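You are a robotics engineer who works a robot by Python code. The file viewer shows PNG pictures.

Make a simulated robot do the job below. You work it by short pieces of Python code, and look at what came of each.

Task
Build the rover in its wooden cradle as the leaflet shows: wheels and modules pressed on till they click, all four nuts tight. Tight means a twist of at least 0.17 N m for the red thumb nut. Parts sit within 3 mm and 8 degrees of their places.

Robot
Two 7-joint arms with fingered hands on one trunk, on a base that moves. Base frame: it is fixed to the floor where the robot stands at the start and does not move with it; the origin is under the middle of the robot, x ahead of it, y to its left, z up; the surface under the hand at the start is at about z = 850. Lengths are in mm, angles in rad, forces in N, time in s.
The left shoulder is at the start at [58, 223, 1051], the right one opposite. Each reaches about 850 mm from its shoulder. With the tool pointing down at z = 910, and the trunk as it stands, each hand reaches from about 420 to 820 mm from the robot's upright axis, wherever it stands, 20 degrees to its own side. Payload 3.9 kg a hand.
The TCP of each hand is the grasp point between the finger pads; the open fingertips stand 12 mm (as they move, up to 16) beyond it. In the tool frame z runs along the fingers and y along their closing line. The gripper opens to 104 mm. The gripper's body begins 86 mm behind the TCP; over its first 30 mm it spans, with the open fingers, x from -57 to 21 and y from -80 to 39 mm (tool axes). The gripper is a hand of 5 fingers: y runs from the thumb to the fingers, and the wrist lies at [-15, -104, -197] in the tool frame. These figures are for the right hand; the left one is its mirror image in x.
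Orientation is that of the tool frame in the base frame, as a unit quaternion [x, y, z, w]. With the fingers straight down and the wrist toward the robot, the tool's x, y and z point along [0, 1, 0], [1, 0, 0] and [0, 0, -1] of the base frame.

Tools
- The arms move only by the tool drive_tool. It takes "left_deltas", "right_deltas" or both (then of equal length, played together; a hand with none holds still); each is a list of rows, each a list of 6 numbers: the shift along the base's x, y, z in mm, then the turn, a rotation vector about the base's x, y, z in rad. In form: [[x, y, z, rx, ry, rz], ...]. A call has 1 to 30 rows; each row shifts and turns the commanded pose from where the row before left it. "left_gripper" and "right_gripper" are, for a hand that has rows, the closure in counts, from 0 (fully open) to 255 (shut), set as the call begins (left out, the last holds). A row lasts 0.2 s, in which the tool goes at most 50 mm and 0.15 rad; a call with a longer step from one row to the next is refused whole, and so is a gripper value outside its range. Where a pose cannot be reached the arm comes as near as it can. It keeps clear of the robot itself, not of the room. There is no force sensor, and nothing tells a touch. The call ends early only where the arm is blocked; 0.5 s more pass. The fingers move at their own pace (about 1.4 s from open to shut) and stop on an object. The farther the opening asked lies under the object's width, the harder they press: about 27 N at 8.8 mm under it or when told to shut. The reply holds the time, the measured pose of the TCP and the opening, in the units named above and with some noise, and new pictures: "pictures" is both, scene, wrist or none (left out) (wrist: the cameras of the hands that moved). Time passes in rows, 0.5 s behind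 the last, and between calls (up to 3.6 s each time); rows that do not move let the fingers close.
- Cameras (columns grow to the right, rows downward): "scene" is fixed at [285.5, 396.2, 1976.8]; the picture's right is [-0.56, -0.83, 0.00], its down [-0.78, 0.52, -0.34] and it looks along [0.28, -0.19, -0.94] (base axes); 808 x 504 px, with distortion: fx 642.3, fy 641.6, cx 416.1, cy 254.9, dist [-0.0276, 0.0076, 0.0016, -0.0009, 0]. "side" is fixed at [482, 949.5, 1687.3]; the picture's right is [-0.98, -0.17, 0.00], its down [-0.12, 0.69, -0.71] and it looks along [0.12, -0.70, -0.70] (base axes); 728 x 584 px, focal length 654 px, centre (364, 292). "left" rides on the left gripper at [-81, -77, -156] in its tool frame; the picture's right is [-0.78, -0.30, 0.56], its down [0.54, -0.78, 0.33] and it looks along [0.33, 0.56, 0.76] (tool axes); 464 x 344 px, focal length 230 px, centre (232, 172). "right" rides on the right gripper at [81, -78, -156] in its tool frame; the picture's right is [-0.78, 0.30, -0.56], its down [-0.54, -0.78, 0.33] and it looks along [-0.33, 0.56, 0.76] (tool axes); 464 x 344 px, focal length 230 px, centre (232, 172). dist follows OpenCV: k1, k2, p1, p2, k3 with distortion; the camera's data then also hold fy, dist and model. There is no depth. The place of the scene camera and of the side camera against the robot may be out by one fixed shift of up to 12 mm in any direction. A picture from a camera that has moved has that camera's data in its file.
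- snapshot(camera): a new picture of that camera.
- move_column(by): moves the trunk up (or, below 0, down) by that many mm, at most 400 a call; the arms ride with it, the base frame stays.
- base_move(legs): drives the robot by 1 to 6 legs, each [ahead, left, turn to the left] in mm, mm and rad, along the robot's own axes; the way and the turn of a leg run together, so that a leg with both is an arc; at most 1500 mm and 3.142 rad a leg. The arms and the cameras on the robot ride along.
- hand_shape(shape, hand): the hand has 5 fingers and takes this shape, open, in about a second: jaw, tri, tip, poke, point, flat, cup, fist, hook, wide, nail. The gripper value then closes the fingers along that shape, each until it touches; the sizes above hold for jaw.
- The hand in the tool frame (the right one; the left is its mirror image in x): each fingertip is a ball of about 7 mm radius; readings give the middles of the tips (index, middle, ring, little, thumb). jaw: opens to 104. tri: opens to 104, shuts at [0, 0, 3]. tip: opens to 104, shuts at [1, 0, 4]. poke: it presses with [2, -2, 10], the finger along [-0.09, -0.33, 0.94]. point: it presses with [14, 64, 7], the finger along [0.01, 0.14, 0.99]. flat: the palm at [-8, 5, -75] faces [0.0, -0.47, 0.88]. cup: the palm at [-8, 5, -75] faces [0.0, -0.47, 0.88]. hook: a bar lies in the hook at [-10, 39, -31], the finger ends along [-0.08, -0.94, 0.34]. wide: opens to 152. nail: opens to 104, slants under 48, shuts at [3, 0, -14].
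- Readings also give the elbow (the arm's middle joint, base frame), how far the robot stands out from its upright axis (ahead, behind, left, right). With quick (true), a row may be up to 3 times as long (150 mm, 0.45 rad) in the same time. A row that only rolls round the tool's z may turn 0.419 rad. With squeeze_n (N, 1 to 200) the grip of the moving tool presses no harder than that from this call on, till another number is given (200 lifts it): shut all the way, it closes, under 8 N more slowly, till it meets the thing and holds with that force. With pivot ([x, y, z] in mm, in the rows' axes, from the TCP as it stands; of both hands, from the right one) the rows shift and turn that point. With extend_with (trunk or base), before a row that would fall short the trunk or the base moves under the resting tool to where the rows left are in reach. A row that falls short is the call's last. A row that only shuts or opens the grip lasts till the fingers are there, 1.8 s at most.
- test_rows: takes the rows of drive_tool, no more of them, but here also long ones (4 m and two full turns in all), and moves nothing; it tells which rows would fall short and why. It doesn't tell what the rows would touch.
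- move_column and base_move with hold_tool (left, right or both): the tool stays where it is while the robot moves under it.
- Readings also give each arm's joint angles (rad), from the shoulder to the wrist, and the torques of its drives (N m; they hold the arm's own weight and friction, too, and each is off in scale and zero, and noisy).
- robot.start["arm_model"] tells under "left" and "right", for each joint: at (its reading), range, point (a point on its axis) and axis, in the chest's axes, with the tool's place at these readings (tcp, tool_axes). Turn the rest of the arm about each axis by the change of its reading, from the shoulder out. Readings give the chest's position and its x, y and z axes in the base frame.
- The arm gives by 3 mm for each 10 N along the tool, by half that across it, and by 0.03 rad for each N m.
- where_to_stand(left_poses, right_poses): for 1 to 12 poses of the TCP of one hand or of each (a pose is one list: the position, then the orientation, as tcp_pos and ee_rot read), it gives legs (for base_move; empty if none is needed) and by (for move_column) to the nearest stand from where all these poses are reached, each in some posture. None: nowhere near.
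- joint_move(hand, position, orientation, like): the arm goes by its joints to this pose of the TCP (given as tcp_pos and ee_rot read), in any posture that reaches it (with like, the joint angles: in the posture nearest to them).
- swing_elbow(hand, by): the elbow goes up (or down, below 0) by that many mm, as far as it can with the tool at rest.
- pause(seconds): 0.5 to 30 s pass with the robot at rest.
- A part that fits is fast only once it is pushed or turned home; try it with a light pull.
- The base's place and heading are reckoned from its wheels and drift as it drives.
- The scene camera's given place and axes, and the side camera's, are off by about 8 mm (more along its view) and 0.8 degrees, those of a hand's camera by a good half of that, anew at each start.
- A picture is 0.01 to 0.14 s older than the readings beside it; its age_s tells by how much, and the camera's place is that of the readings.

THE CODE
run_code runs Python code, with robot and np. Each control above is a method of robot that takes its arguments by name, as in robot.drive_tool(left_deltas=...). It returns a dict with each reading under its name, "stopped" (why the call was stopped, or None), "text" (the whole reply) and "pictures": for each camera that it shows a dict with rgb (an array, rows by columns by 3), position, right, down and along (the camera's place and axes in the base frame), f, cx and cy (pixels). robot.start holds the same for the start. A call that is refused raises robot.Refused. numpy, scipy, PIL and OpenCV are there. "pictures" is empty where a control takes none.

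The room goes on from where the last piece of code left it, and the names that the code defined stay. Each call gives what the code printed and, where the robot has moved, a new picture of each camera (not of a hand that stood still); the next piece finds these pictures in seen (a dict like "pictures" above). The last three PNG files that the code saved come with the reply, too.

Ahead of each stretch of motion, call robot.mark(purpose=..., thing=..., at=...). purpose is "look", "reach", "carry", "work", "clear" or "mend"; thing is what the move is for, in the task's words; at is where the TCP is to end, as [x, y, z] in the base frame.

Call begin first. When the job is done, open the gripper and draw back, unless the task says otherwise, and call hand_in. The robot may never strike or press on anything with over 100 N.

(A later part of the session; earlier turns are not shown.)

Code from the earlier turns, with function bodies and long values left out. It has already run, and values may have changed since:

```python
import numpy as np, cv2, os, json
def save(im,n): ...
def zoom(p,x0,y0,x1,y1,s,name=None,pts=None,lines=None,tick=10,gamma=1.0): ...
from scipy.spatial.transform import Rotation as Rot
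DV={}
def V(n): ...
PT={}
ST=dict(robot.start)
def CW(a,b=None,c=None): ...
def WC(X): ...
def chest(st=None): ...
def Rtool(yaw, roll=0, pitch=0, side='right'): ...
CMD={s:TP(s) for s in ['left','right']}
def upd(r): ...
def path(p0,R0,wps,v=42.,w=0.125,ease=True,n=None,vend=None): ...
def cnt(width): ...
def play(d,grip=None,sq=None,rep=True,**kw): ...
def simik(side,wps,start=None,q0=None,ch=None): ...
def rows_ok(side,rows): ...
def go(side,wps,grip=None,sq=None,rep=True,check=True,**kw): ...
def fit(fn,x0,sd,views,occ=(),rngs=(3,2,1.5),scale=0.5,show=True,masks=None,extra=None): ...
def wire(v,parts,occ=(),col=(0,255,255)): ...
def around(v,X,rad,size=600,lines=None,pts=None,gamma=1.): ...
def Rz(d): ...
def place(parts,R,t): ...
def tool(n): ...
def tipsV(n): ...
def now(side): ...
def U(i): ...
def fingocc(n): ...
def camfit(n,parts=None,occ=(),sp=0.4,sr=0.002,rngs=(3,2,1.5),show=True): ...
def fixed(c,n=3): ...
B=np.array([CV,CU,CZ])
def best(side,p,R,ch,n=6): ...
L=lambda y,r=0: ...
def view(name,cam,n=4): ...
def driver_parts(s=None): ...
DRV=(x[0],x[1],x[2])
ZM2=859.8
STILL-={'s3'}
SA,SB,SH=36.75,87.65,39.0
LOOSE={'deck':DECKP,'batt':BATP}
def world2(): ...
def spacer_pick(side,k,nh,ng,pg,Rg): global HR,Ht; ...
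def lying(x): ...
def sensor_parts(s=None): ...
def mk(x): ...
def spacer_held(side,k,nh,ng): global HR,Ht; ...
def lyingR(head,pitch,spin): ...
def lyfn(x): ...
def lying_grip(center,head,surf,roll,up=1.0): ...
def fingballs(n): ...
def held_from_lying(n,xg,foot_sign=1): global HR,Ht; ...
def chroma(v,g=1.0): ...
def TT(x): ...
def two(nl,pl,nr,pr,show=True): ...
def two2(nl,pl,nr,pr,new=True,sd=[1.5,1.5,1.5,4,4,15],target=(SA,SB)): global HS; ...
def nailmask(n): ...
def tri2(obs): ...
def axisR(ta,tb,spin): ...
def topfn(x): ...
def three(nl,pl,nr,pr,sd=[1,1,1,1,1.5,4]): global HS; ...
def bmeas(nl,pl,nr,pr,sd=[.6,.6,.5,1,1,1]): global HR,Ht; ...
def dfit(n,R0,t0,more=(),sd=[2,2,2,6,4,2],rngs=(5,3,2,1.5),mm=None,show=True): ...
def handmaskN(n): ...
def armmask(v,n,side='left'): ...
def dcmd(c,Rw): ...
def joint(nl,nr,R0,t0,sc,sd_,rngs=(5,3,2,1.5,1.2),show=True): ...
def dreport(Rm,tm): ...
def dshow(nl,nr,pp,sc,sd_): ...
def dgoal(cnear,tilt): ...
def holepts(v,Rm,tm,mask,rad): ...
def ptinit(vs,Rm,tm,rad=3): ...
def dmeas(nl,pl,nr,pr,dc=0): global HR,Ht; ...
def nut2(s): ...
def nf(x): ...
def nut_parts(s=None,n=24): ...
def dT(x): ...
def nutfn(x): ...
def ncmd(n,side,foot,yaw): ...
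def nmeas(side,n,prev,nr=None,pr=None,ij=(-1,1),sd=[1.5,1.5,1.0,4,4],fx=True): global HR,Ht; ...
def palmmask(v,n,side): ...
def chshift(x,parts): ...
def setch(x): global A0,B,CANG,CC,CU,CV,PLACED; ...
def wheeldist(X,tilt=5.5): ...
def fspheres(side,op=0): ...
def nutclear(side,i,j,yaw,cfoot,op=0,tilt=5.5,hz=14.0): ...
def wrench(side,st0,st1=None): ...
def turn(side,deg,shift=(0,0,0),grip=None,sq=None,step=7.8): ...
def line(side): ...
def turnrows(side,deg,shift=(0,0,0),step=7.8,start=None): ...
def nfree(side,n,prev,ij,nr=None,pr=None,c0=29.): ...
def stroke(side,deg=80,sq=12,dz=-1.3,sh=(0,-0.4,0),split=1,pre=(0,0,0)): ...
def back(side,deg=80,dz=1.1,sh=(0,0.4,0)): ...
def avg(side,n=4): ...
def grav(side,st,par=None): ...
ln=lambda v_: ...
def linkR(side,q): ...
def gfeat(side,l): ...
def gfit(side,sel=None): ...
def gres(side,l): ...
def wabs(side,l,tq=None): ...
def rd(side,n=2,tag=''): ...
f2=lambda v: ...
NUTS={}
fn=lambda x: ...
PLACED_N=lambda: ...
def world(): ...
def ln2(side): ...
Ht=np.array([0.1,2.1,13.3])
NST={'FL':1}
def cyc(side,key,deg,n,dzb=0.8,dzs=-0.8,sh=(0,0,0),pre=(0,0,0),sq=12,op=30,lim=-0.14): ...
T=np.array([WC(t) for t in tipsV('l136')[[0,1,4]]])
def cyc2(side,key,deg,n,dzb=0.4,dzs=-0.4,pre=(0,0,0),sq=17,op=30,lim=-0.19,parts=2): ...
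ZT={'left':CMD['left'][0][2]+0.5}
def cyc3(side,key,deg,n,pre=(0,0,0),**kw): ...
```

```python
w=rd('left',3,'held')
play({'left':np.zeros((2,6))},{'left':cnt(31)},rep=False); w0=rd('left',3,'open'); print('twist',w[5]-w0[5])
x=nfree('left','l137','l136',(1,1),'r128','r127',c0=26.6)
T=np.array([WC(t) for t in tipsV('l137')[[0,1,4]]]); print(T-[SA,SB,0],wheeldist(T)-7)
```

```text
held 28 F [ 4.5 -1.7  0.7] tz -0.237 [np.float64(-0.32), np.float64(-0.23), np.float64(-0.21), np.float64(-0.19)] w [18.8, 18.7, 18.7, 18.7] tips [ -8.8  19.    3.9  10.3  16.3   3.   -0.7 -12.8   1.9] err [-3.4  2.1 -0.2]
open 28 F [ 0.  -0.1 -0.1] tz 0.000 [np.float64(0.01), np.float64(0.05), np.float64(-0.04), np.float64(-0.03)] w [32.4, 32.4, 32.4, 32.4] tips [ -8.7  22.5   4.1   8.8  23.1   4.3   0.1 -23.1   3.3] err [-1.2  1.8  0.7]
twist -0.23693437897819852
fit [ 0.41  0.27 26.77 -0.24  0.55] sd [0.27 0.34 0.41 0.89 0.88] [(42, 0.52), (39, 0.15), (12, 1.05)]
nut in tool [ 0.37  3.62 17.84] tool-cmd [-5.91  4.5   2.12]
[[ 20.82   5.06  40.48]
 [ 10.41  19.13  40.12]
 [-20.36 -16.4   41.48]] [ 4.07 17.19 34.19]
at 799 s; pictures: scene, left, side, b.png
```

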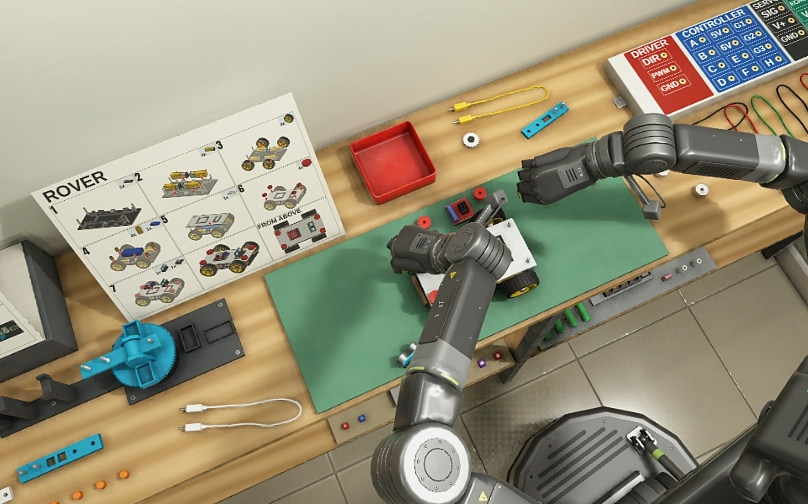

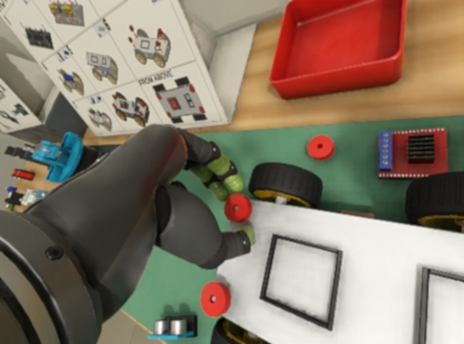

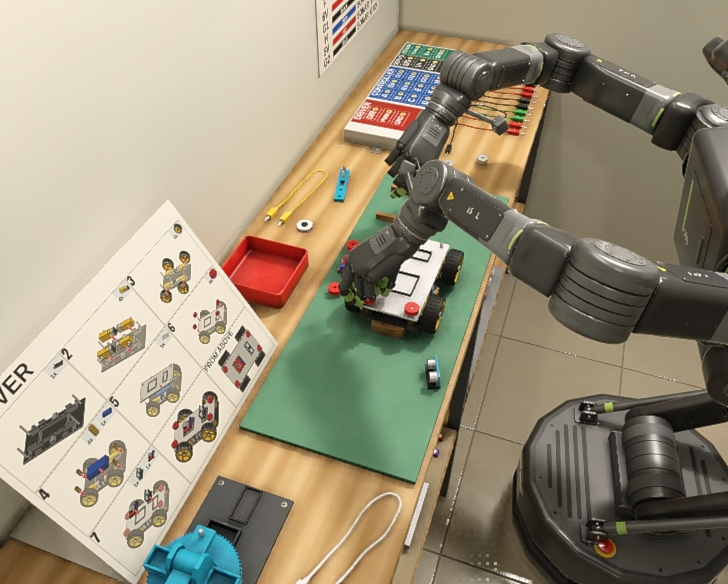

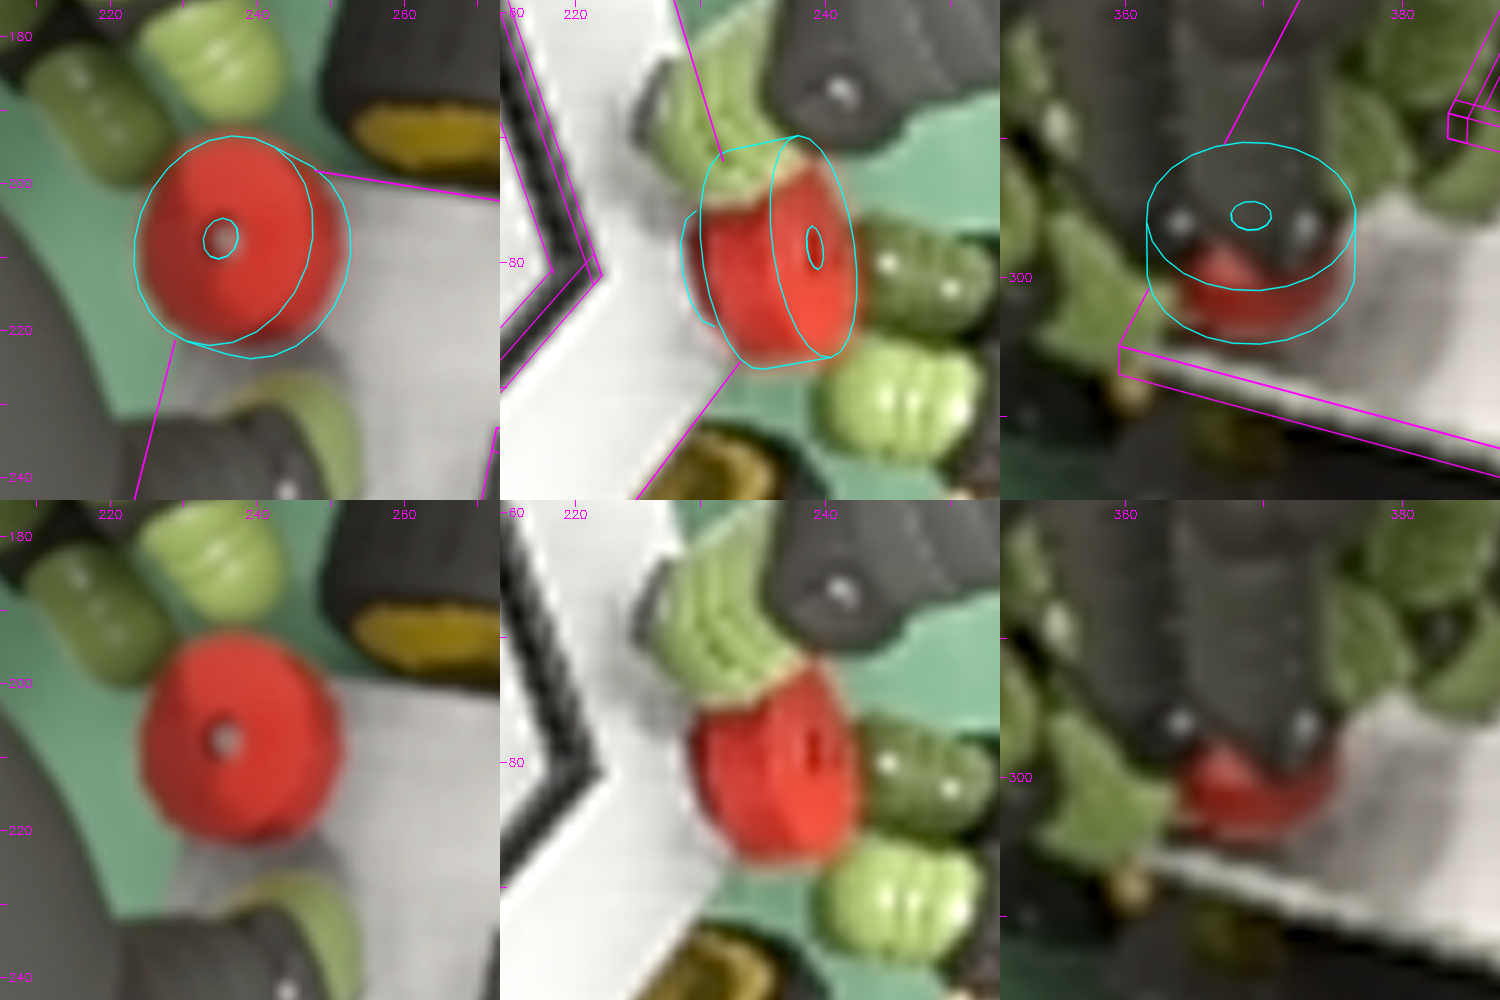

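```python
def finish(side,bk,dz,shift_tool=(0,0),sq=20,first=20,step=7,nmax=5,goal=-0.30):
    p,R=CMD[side]; sh=R@np.array([shift_tool[0],shift_tool[1],0]); sh[2]=dz
    play({side:turnrows(side,bk,sh,step=8.4)},{side:cnt(31)},rep=False); ln2(side)
    play({side:np.vstack([np.zeros((3,6)),turnrows(side,-first,step=7)])},{side:255},sq,rep=False); w=rd(side,1); used=first
    while w[5]>goal and used+step<=bk+0.1 and ST[side+'_width']>11.5 and np.linalg.norm(w[:3])<9:
        turn(side,-step,step=8.1); used+=step; w=rd(side,2)
    return w
w=finish('left',50,-1.8,(0.3,1.2))
```

```text
800.2 78 F [-0.3 -0.1 -0.6] tz -0.01 w 32.4 tips [ -8.7  22.5   8.8  23.1   0.1 -23.1] err [-0.7  0.2  1.4] 
 58 F [-0.5 -0.8 -0.2] tz -0.036 [np.float64(-0.03), np.float64(-0.04)] w [16.5, 16.7] tips [ -8.9  15.2   4.    9.2  15.7   3.2  -4.  -13.2   2. ] err [-1.8  0.6  0.5]
 51 F [-0.9  1.1 -0.5] tz -0.217 [np.float64(-0.27), np.float64(-0.17), np.float64(-0.22)] w [16.7, 17.2, 16.7] tips [ -8.6  14.7   4.4   9.   15.9   3.1  -2.8 -13.6   1.8] err [-1.   0.8 -1.7]
 44 F [-3.3  4.7  0.4] tz -0.298 [np.float64(-0.37), np.float64(-0.24), np.float64(-0.29)] w [17.7, 17.8, 17.7] tips [ -9.4  14.5   3.2   9.3  17.    3.2  -0.1 -13.6   2. ] err [-1.1 -0.4 -0.7]
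 37 F [-1.2  3.6 -0.8] tz -0.404 [np.float64(-0.41), np.float64(-0.4), np.float64(-0.4)] w [18.1, 18.1, 18.1] tips [ -9.4  14.5   3.2   9.3  17.    3.2  -3.5 -13.3   2.3] err [-1.5  0.5 -0.2]
at 808 s; pictures: scene, left, side
```

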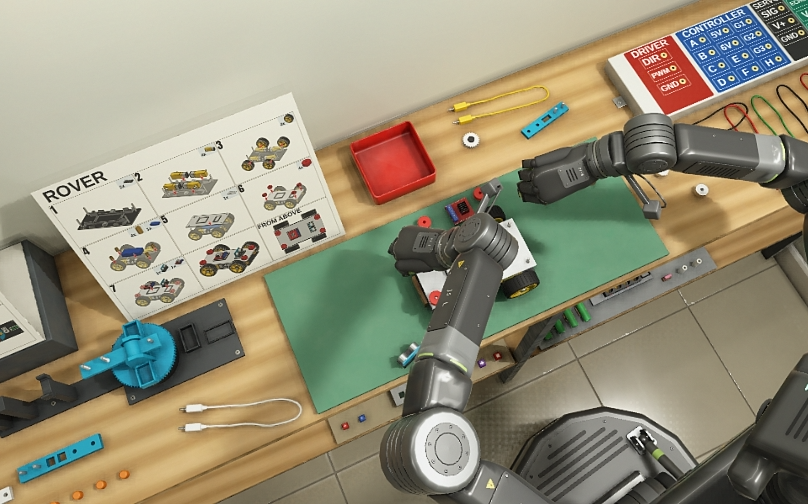

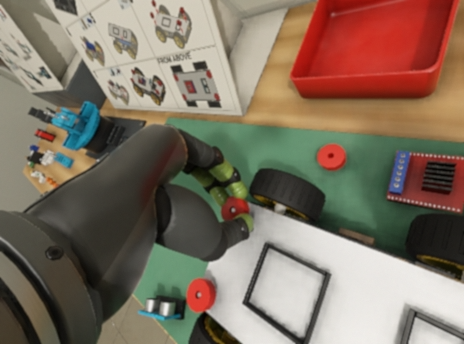

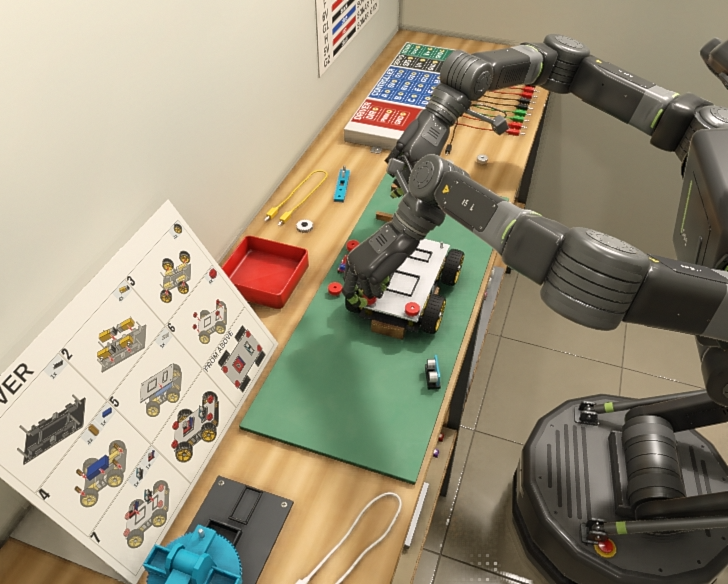

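```python
NUTS['FL']=place(nut_parts(),np.eye(3),CW(SA+0.3,SB+0.2,26.65))
drvW=place(driver_parts(),Rz(DRV[2]),[DRV[0],DRV[1],ZM2]); print(LOOSE.keys(),len(world2()))
def hspheres(side,op):
    s=1 if side=='left' else -1; S=list(fspheres(side,op))
    def cap(A,Bb,r0,r1,n=5):
        for t in np.linspace(0,1,n): q=np.array(A)*(1-t)+np.array(Bb)*t; S.append(((s*q[0],q[1],q[2]),r0*(1-t)+r1*t))
    cap((-3,-29-op,-17),(-3,-38-op*0.7,-45),9.5,12); cap((-3,-38-op*0.7,-45),(0,-45,-90),12,20)
    for x_ in(-9,9.3): cap((x_,21+op,-15),(x_,32+op*0.7,-40),7.7,9); cap((x_,32+op*0.7,-40),(x_,22,-85),9,11)
    for x_ in(27,44): cap((x_,-4,-66),(x_,22,-45),8,9,3); cap((x_,22,-45),(x_,22,-85),9,10,3)
    return S
def cdist(parts,X):
    X=np.atleast_2d(X); out=np.full(len(X),1e9)
    for pt in parts:
        N,D=pt.planes(); g=X@N.T-D; m=g.max(1); 
        # better bound outside: distance to vertices / planes
        pos=np.clip(g,0,None); e=np.sqrt((pos**2).sum(1)) if len(N)==6 else m
        out=np.minimum(out,np.where(m>0,e,m))
    return out
def hclear(side,p,R,op,parts,S=None):
    S=S or hspheres(side,op); X=np.array([p+R@np.array(q) for q,r in S]); d=cdist(parts,X)-np.array([r for q,r in S]); k=d.argmin(); return round(d[k],1),np.round(S[k][0])
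for y in (0,10,20,30,40):
    R=Rtool(y); p=np.array([PT['n4'][0],PT['n4'][1],ZM2+14.5]); print('n4',y,hclear('right',p,R,9,drvW),hclear('right',p,R,9,world()),best('right',p,R,chest()))
for y in (60,40,20,0,-20,-40,-60,-80):
    R=L(y); p=np.array([PT['n3'][0],PT['n3'][1],ZM2+14.5]); print('n3',y,hclear('left',p,R,9,drvW),hclear('left',p,R,9,world()),best('left',p,R,chest()))
```

```text
dict_keys(['sensor']) 121
n4 0 (np.float64(16.7), array([ 9, 24,  4])) (np.float64(-4.6), array([  3., -44., -45.])) m0.56 [ 1.7  0.2 -1.4  1.1  1.  -1.3  1. ] el z 1039
n4 10 (np.float64(12.4), array([ 9, 24,  4])) (np.float64(-1.8), array([  3., -44., -45.])) m0.60 [ 1.7  0.2 -1.4  1.1  1.  -1.2  0.8] el z 1038
n4 20 (np.float64(8.0), array([ 9, 24,  4])) (np.float64(3.5), array([  3., -41., -31.])) m0.62 [ 1.7  0.2 -1.4  1.1  1.1 -1.1  0.6] el z 1038
n4 30 (np.float64(3.6), array([ 9, 24,  4])) (np.float64(7.6), array([  3., -43., -38.])) m0.64 [ 1.9  0.2 -1.7  1.1  1.5 -0.9  0.4] el z 1081
n4 40 (np.float64(-0.8), array([ 9, 24,  4])) (np.float64(12.6), array([  3., -43., -38.])) m0.64 [ 1.8  0.2 -1.6  1.   1.6 -0.9  0.1] el z 1070
n3 60 (np.float64(9.7), array([ -3, -38, -17])) (np.float64(-5.1), array([ 44.,  22., -45.])) m0.40 [ 1.9 -0.  -1.9  0.7  1.2 -1.6  1.7] el z 1089
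n3 40 (np.float64(14.7), array([ -3, -38, -17])) (np.float64(2.6), array([ 44.,   9., -56.])) m0.56 [ 1.9  0.2 -1.9  1.   1.2 -1.4  1.6] el z 1100
n3 20 (np.float64(24.5), array([ -3, -38, -17])) (np.float64(1.9), array([ -3., -40., -24.])) m0.69 [ 1.9  0.3 -1.8  1.2  1.2 -1.2  1.3] el z 1102
n3 0 (np.float64(35.2), array([ -2, -32,  -7])) (np.float64(-9.0), array([ -3., -41., -31.])) m0.76 [ 1.7  0.4 -1.4  1.2  1.  -1.2  0.9] el z 1038
n3 -20 (np.float64(28.7), array([-9, 24,  4])) (np.float64(-13.0), array([ -3., -43., -38.])) m0.84 [ 1.7  0.4 -1.4  1.2  1.2 -1.1  0.4] el z 1039
n3 -40 (np.float64(21.1), array([-9, 24,  4])) (np.float64(-12.3), array([ -3., -44., -45.])) m0.84 [ 1.8  0.4 -1.6  1.   1.7 -1.  -0.1] el z 1063
n3 -60 (np.float64(15.1), array([ -9,  31, -14])) (np.float64(-6.1), array([ -3., -44., -45.])) m0.75 [ 1.7  0.3 -1.5  0.8  1.9 -1.1 -0.7] el z 1050
n3 -80 (np.float64(12.7), array([ -9,  31, -14])) (np.float64(5.6), array([ -2., -44., -56.])) NO
at 808 s; pictures: none, as the robot has not moved
```

```python
robot.mark(purpose='clear',thing='red thumb nut',at=[float(v) for v in CMD['left'][0]])
play({'left':np.zeros((2,6))},{'left':cnt(35)},rep=False); print(wabs('left',ST))
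n4=np.array([PT['n4'][0],PT['n4'][1],ZM2]); Rg=Rtool(25); Pg=n4+[0,0,14.0]-Rg@np.array([0,1.0,0]); Ph=Pg+[0,-2,24]
robot.mark(purpose='reach',thing='red thumb nut',at=[float(v) for v in Pg])
upd(robot.hand_shape(shape='tri',hand='right'))
p0,R0=CMD['right']; print(p0,now('right')[0])
wps=[(np.array([660,0,960.]),Rtool(42,8)),(Ph+[0,0,18],Rg),(Ph,Rg,2)]
simik('right',wps)
go('right',wps,grip=cnt(35))
vr=view('r129','right',6); DV['r129']=DV['r128'].copy()
n4p=place(nut_parts(),np.eye(3),n4)
vr=camfit('r129',parts=world()+drvW,occ=fingocc('r129')+n4p,sp=2,sr=0.003)
x=fit(fn,n4,[3,3,0.3],[vr],occ=fingocc('r129'),rngs=(4,3,2,1.5)); p,R=tool('r129'); print('nut in tool',R.T@(x-p),'tool-cmd',p-CMD['right'][0],x-n4)
save(np.hstack([around(vr,x+[0,0,8],70,800,lines=wire(vr,fn(x))+wire(vr,world()+drvW,col=(255,0,255))),around(vr,x+[0,0,8],70,800)]),'b.png')
```

```text
[-0.15 -0.08 -0.03  0.    0.   -0.01]
[602.76 -31.05 984.16] [602.87 -30.32 983.52]
[660.   0. 960.] q [ 1.93  0.3  -1.53  1.13  1.49 -1.1   0.1 ] err 0.0 0.000 elbow [ 362. -272. 1107.] wrist [ 574.  -61. 1157.]
[675.  14. 916.] q [ 1.87  0.24 -1.59  1.07  1.4  -1.05  0.46] err 0.0 0.000 elbow [ 369. -253. 1088.] wrist [ 587.  -43. 1113.]
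[675.  14. 898.] q [ 1.85  0.24 -1.6   1.08  1.38 -1.03  0.47] err 0.0 0.000 elbow [ 370. -254. 1080.] wrist [ 587.  -43. 1095.]
right t=813.6 at [675.96  15.92 897.27] err [ 0.46  1.48 -0.53] rot err [-0.01 -0.2  -0.  ] read-cam [-0.86 -1.42  0.93] w 36.2 stop None
camfit r129 1223 med 0.3 tool shift [-0.25 -0.44 -0.18]
fit [677.17  18.06 859.78] sd [0.3  0.27 0.3 ] [(49, 0.36)]
nut in tool [-0.51  1.13 37.3 ] tool-cmd [ 0.43  3.77 -0.72] [ 0.77  1.2  -0.02]
at 814 s; pictures: scene, right, left, side, b.png
```

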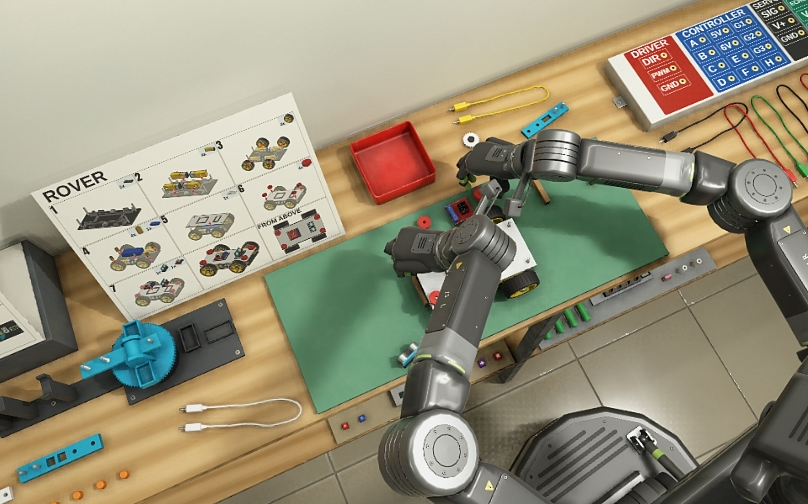

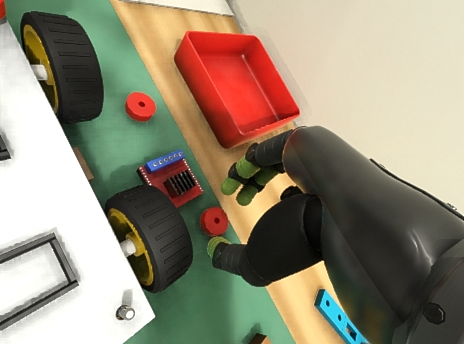

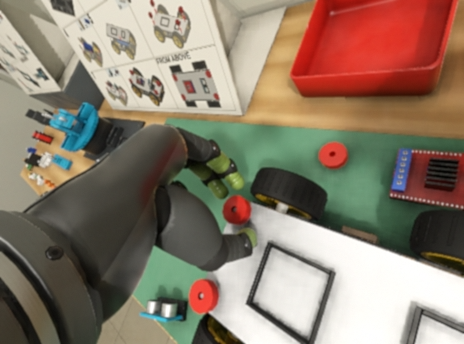

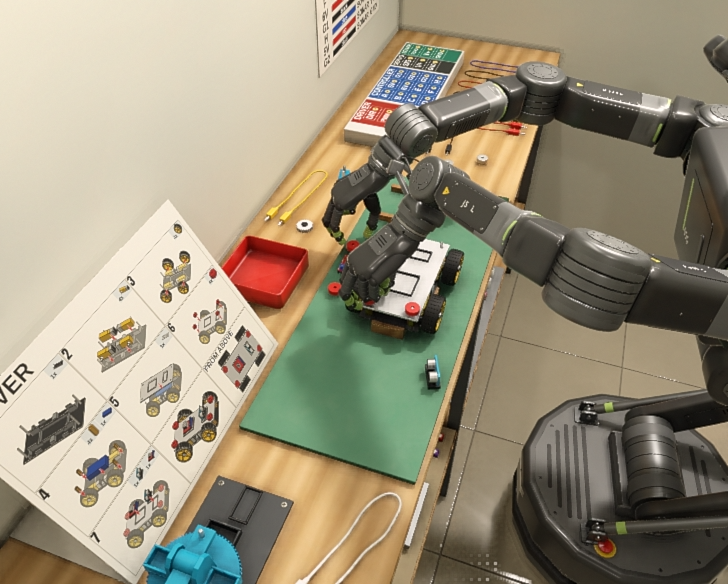

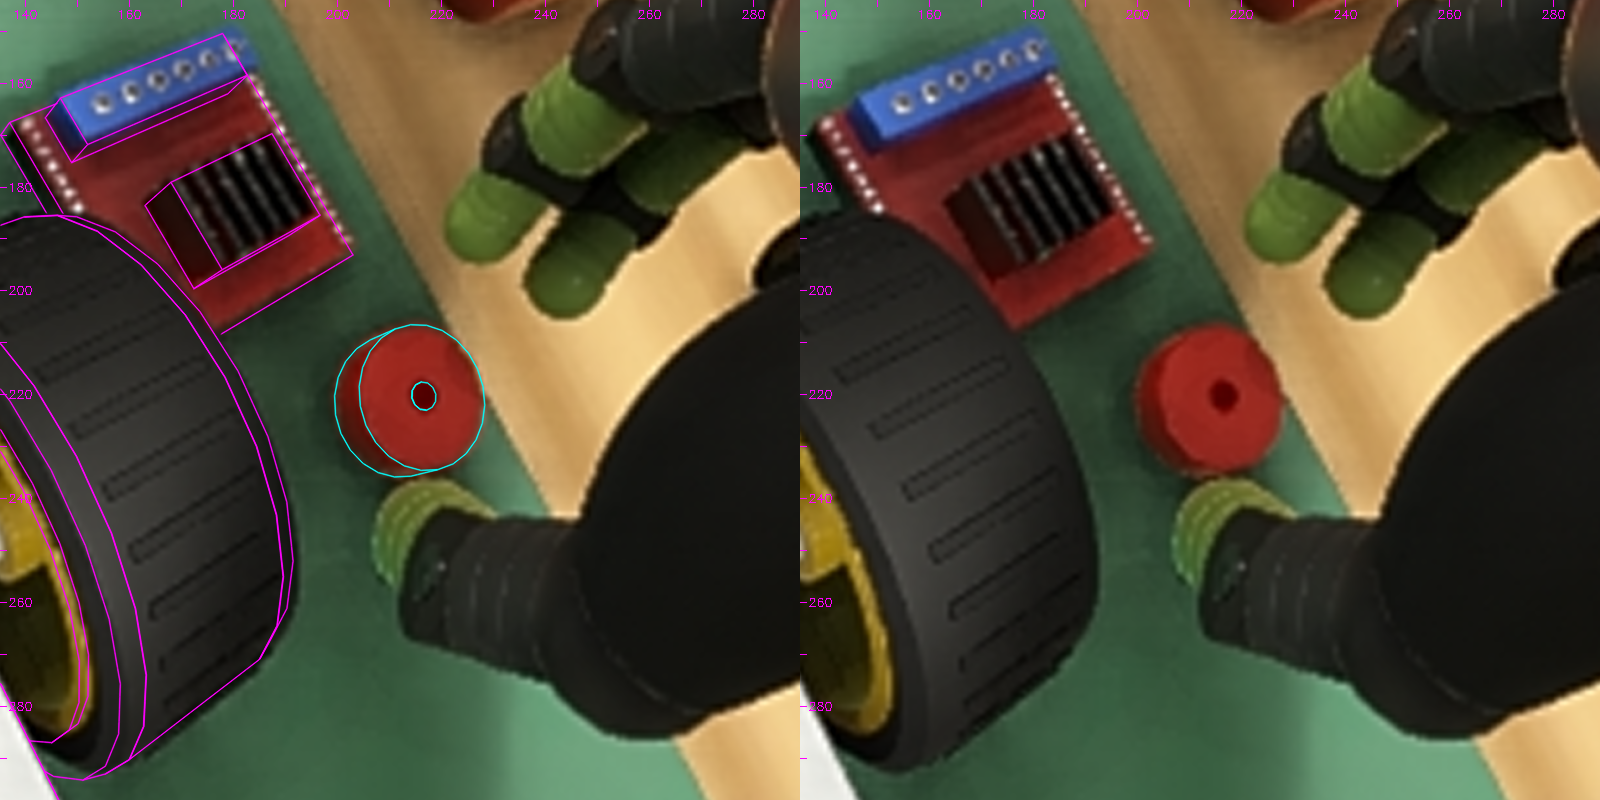

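```python
def both(wl,wr,gl=None,gr=None,sq=None,**kw):
    d={}
    if wl: d['left']=path(*CMD['left'],wl,**kw)[0]
    if wr: d['right']=path(*CMD['right'],wr,**kw)[0]
    for s in d:
        t=rows_ok(s,d[s])
        if not t.startswith('every row'): raise RuntimeError(s+' not moved: '+t)
    g={s:v for s,v in(('left',gl),('right',gr)) if v is not None}
    return play(d,g or None,sq)
pl,Rl=CMD['left']; p,R=CMD['right']; d=R@np.array([-0.5,0.2,0]); d[2]=-23.0
both([(pl+[0,0,22],Rl,2),(pl+[22,12,45],L(32),2)],[(p+d,R,3)])
vr=view('r130','right',6); DV['r130']=DV['r129'].copy(); n4p=fn(x)
vr=camfit('r130',parts=world()+drvW,occ=fingocc('r130')+n4p,sp=1.5,sr=0.003)
x=fit(fn,x,[1,1,0.3],[vr],occ=fingocc('r130'),rngs=(3,2,1.5)); p,R=tool('r130'); print('nut in tool',R.T@(x-p),'tool-cmd',p-CMD['right'][0],x-n4,wabs('right',ST))
save(np.hstack([around(vr,x+[0,0,8],40,600,lines=wire(vr,fn(x))),around(vr,x+[0,0,8],40,600)]),'b.png')
```

```text
left t=815.8 at [635.96 205.17 969.88] err [-1.8   1.39  0.  ] rot err [-0.41 -0.18  0.01] read-cam [-0.56 -0.87  1.42] w 37.3 stop None
right t=815.8 at [677.63  14.52 875.04] err [1.74 0.45 0.24] rot err [-0.   -0.35  0.09] read-cam [-3.63  0.18  0.26] w 36.2 stop None
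camfit r130 1073 med 0.26 tool shift [-1.28  0.23 -0.42]
fit [677.29  17.84 859.77] sd [0.32 0.32 0.29] [(50, 0.39)]
nut in tool [ 0.12  0.79 14.84] tool-cmd [ 0.68  3.42 -0.19] [ 0.89  0.98 -0.03] [-0.25  0.01 -0.05 -0.   -0.    0.02]
at 816 s; pictures: scene, right, left, side, b.png
```

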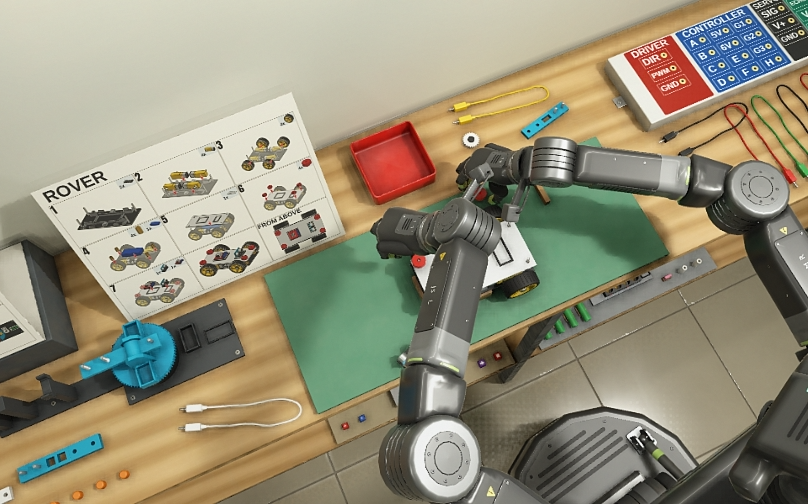

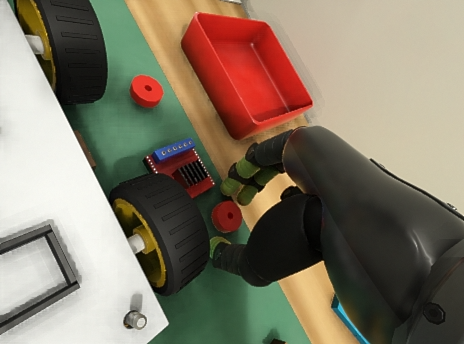

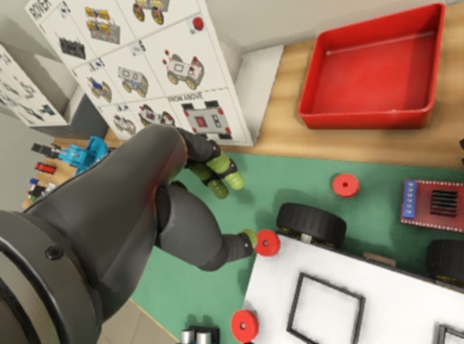

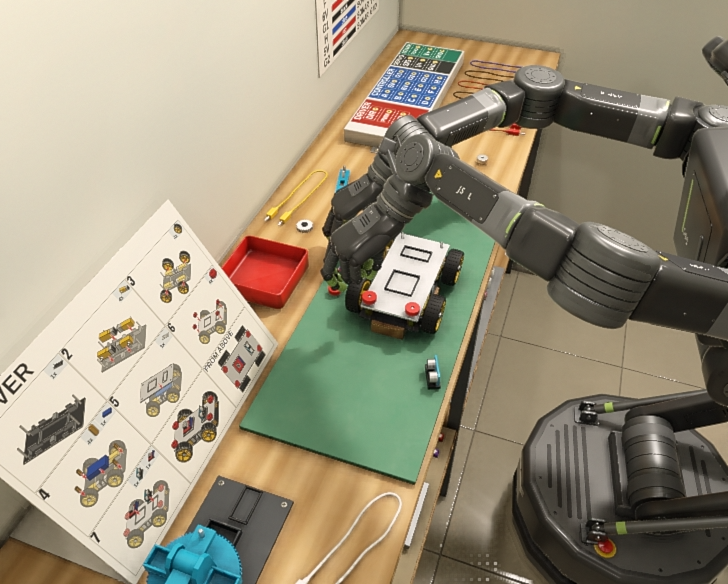

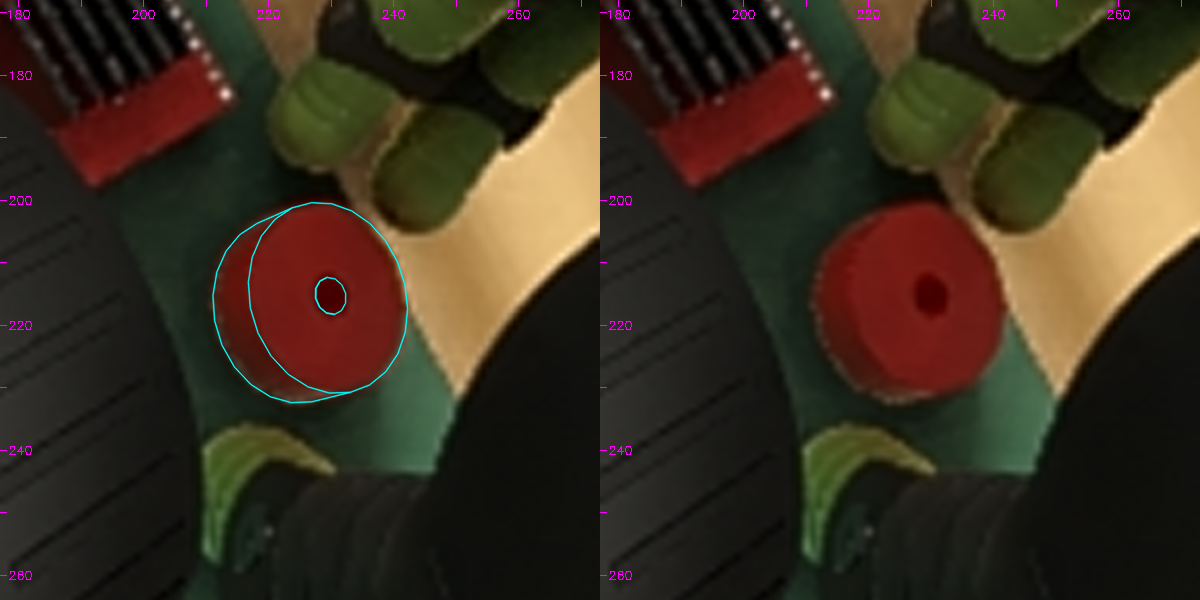

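```python
play({'right':np.array([[0,0,-1.3,0,0,0],np.zeros(6),np.zeros(6),np.zeros(6)])},{'right':255},12,rep=False); ln2('right')
STILL.discard('n4')
vr=view('r131','right',6); DV['r131']=DV['r130'].copy()
vr=camfit('r131',parts=world()+drvW,occ=fingocc('r131')+fn(x),sp=1.5,sr=0.003)
x=fit(fn,x,[1.5,1.5,0.3],[vr],occ=fingocc('r131'),rngs=(3,2,1.5)); p,R=tool('r131'); print('nut in tool',R.T@(x-p),'tool-cmd',p-CMD['right'][0])
save(np.hstack([around(vr,x+[0,0,8],40,600,lines=wire(vr,fn(x))),around(vr,x+[0,0,8],40,600)]),'b.png')
HtL=Ht.copy(); Ht=R.T@(x-p); HR=R.T@np.eye(3)
P1,R1=ncmd(None,'right',CW(-SA,-SB,47),85); P1=P1-np.array([0.5,3,0])
p0,R0=CMD['right']
wps=[(p0+[1,-1,25],R0,3),(np.array([668,2,945.]),Rtool(38)),(np.array([590,12,968.]),Rtool(68)),(P1+[6,-1,14],Rtool(84)),(P1,R1,3)]
simik('right',wps); rows,Ps,Rs=path(*CMD['right'],wps); print(len(rows),rows_ok('right',rows))
print([hclear('right',p_,R_,0,world()+drvW)[0] for p_,R_ in zip(Ps,Rs)])
print([round(cdist(world()+drvW,p_+R_@(Ht-[0,0,7]))[0]-14.5,1) for p_,R_ in zip(Ps,Rs)])
```

```text
817.1 25 F [ 0.3  0.2 -0.4] tz -0.03 w 20.9 tips [  8.9  14.1  -8.6  14.9  -0.1 -19.6] err [ 1.7  0.7 -0.6] 
camfit r131 1062 med 0.23 tool shift [-1.53  0.75  0.64]
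fit [674.9   17.47 859.7 ] sd [0.47 0.5  0.3 ] [(27, 0.49)]
nut in tool [ 0.22 -1.53 13.81] tool-cmd [0.46 3.89 0.01]
[677.  13. 898.] q [ 1.83  0.24 -1.58  1.07  1.37 -1.03  0.46] err 0.0 0.000 elbow [ 369. -253. 1078.] wrist [ 588.  -45. 1096.]
[668.   2. 945.] q [ 1.86  0.28 -1.48  1.03  1.54 -1.1   0.11] err 0.0 0.000 elbow [ 365. -265. 1091.] wrist [ 595.  -74. 1142.]
[590.  12. 968.] q [ 1.84  0.38 -1.35  1.22  1.78 -1.23 -0.34] err 0.0 0.000 elbow [ 358. -296. 1084.] wrist [ 565.  -90. 1165.]
[516.  36. 959.] q [ 1.79  0.42 -1.31  1.44  1.85 -1.26 -0.43] err 0.0 0.000 elbow [ 354. -309. 1072.] wrist [ 519.  -70. 1156.]
[510.  37. 945.] q [ 1.77  0.43 -1.32  1.48  1.84 -1.24 -0.44] err 0.0 0.000 elbow [ 353. -313. 1064.] wrist [ 515.  -69. 1142.]
16 every row is in reach
[np.float64(8.0), np.float64(8.3), np.float64(10.4), np.float64(12.9), np.float64(15.7), np.float64(27.1), np.float64(31.5), np.float64(26.4), np.float64(19.6), np.float64(22.8), np.float64(22.1), np.float64(31.0), np.float64(21.8), np.float64(17.7), np.float64(13.7), np.float64(10.0), np.float64(8.0)]
[np.float64(16.9), np.float64(16.9), np.float64(17.4), np.float64(20.7), np.float64(30.4), np.float64(29.6), np.float64(24.5), np.float64(25.4), np.float64(16.3), np.float64(21.7), np.float64(23.6), np.float64(21.5), np.float64(16.6), np.float64(12.3), np.float64(8.0), np.float64(3.4), np.float64(1.3)]
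at 817 s; pictures: scene, right, side, b.png
```

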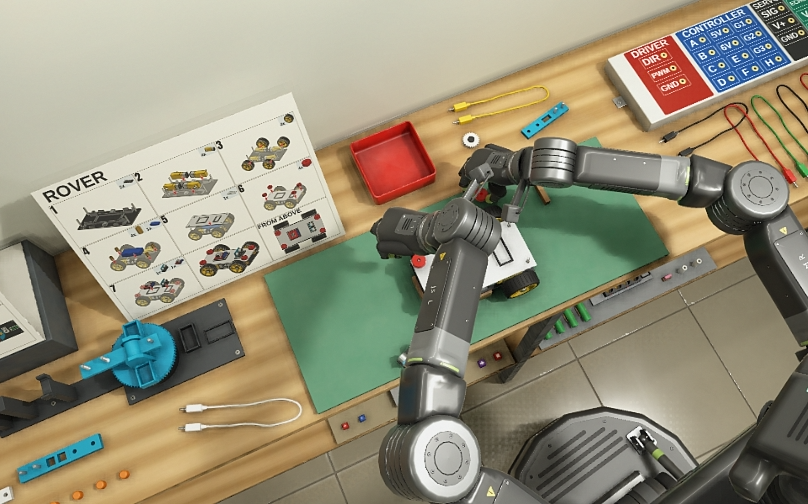

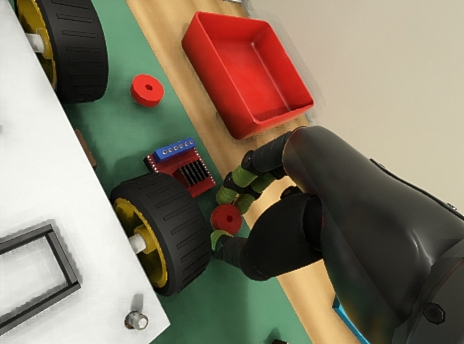

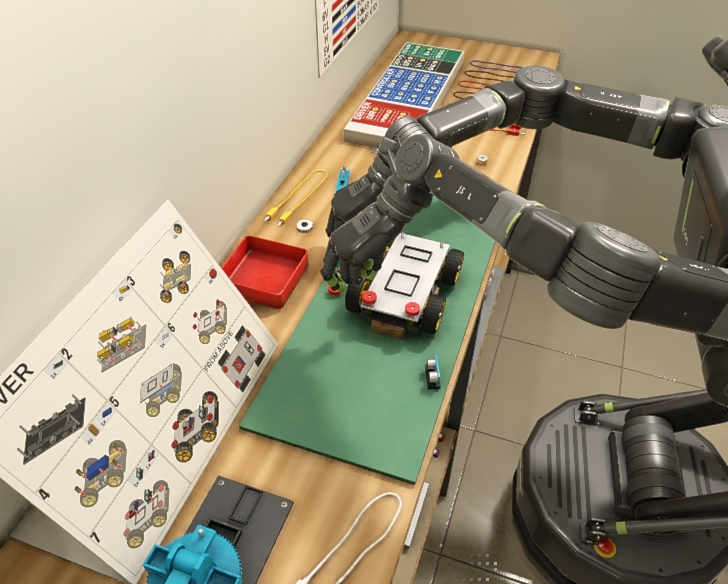

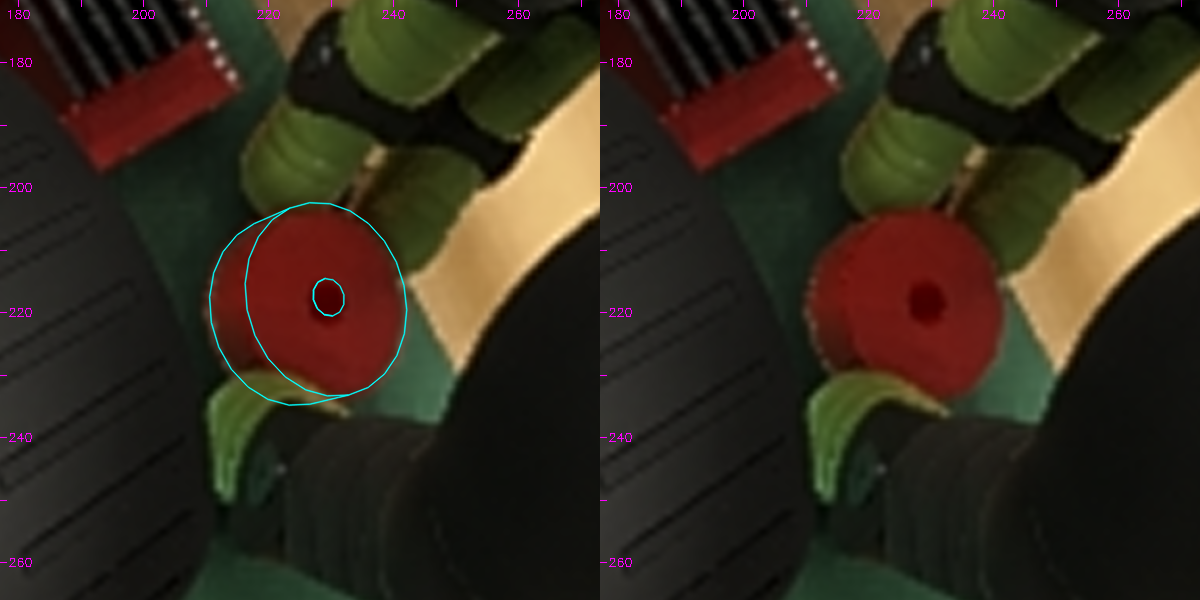

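```python
robot.mark(purpose='carry',thing='red thumb nut',at=[float(v) for v in P1+[0,0,-18]])
play({'right':np.vstack([np.zeros((1,6)),rows])})
Rm,tm=nmeas('right','r132','r131',ij=(-1,-1),sd=[2,2,0.8,2,2])
```

```text
right t=821.1 at [509.8   37.15 944.62] err [ 0.21  0.48 -0.34] rot err [ 0.38  0.17 -0.08] read-cam [-0.9   0.15 -0.02] w 16.3 stop None
camfit r132 679 med 0.38 tool shift [-0.25 -0.34  0.33]
fit [-1.34  1.15 -0.57  0.61 -0.86] sd [0.36 0.46 0.71 1.89 1.72] [(34, 0.23), (11, 0.51)]
foot [-1.5   0.73 46.4 ] tilt [-0.7  -1.02] tool-cmd [-0.29  2.42 -0.02] in hand [ 1.3  -0.19 14.39] w 16.3
at 821 s; pictures: scene, right, side, b.png
```

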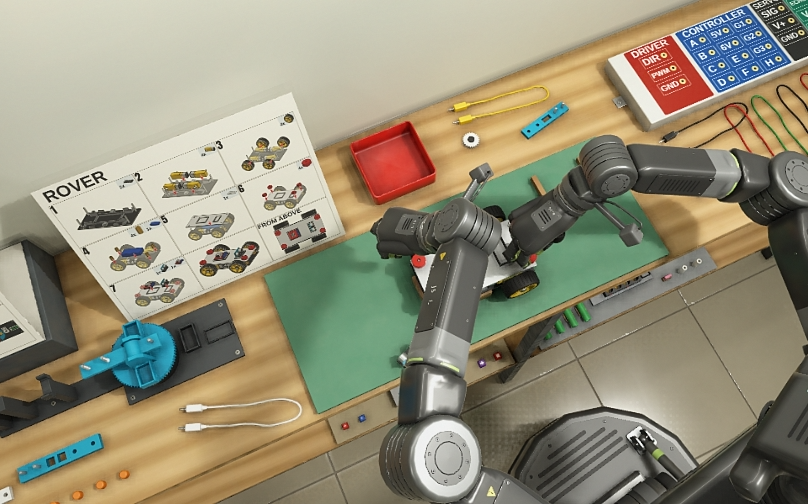

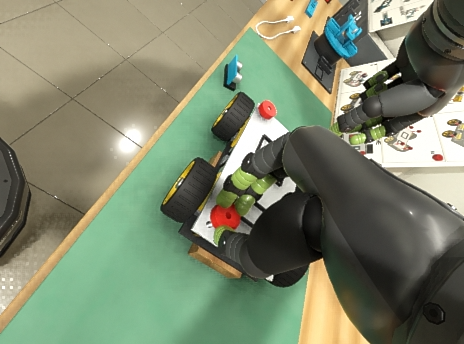

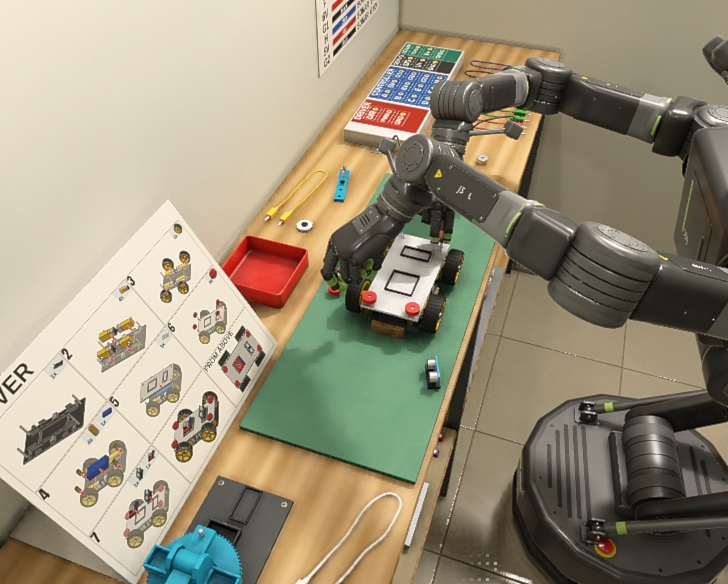

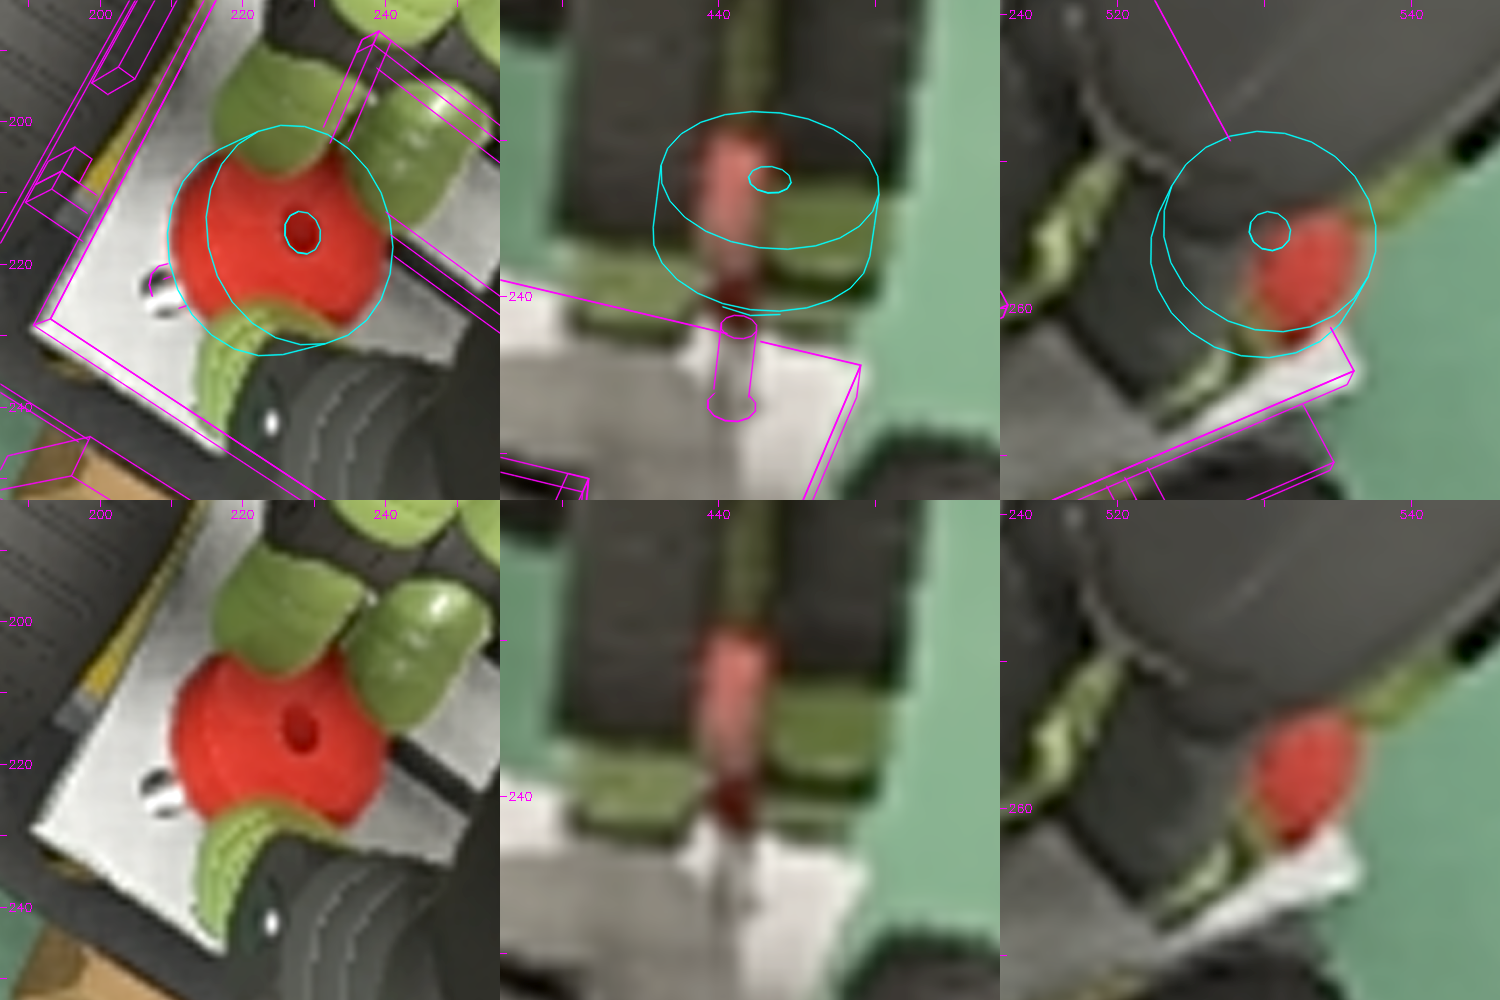

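```python
n='r132'; p,R=tool(n); print(ST['right_fingertips'])
v=V(n); X=CW(-SA,-SB,35)
fxs=[fixed('side',10),fixed('scene',10)]
Rw=R@HR; mid=p+R@Ht+10*Rw[:,2]
def TT(x): Rm=Rot.from_rotvec(np.radians(np.r_[x[3:],0]@B)).as_matrix()@Rw; return Rm,mid+x[:3]@B-10*Rm[:,2]
fnn=lambda x:place(nut_parts(),*TT(x))
res=[]
for t0 in ((0,0),(-12,0),(12,0),(0,12),(0,-12),(-20,0)):
    x=fit(fnn,np.r_[0,0,0,t0],[2,2,1.5,12,12],[v]+fxs,occ=fingocc(n)+world(),masks=[None]+[palmmask(q,n,'right') for q in fxs],rngs=(3,2,1.5)); res.append(x)
save(np.hstack([zoom(v,190,170,270,250,11,gamma=.8),zoom(v,140,70,340,300,880/230,lines=wire(v,world()),gamma=.8)[:880]]),'b.png')
```

```text
[[8.1, 12.4, 4.5], [-10.2, 13.6, 4.0], [-24.8, -3.5, -66.1], [-37.1, -5.9, -71.4], [-0.4, -14.5, 2.3]]
fit [ 0.35  0.72 -0.76  4.48 -1.38] sd [0.48 0.65 1.03 5.81 3.61] [(33, 0.13), (11, 0.29)]
fit [ 0.42  0.63 -0.94  1.76 -1.82] sd [0.46 0.64 1.06 5.09 3.07] [(34, 0.16), (10, 0.32)]
fit [ 0.28  0.91 -0.62  7.75 -1.15] sd [0.49 0.68 1.05 6.01 3.73] [(32, 0.12), (10, 0.36)]
fit [ 0.31  0.71 -0.81  4.19 -0.47] sd [0.49 0.7  1.03 6.25 3.74] [(32, 0.11), (10, 0.28)]
fit [ 0.39  0.64 -0.59  4.12 -3.29] sd [0.48 0.65 1.03 5.8  3.63] [(33, 0.15), (10, 0.31)]
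fit [ 0.44  0.48 -1.02 -0.8  -1.45] sd [0.46 0.66 1.04 5.24 3.27] [(32, 0.22), (9, 0.3)]
at 821 s; pictures: b.png
```

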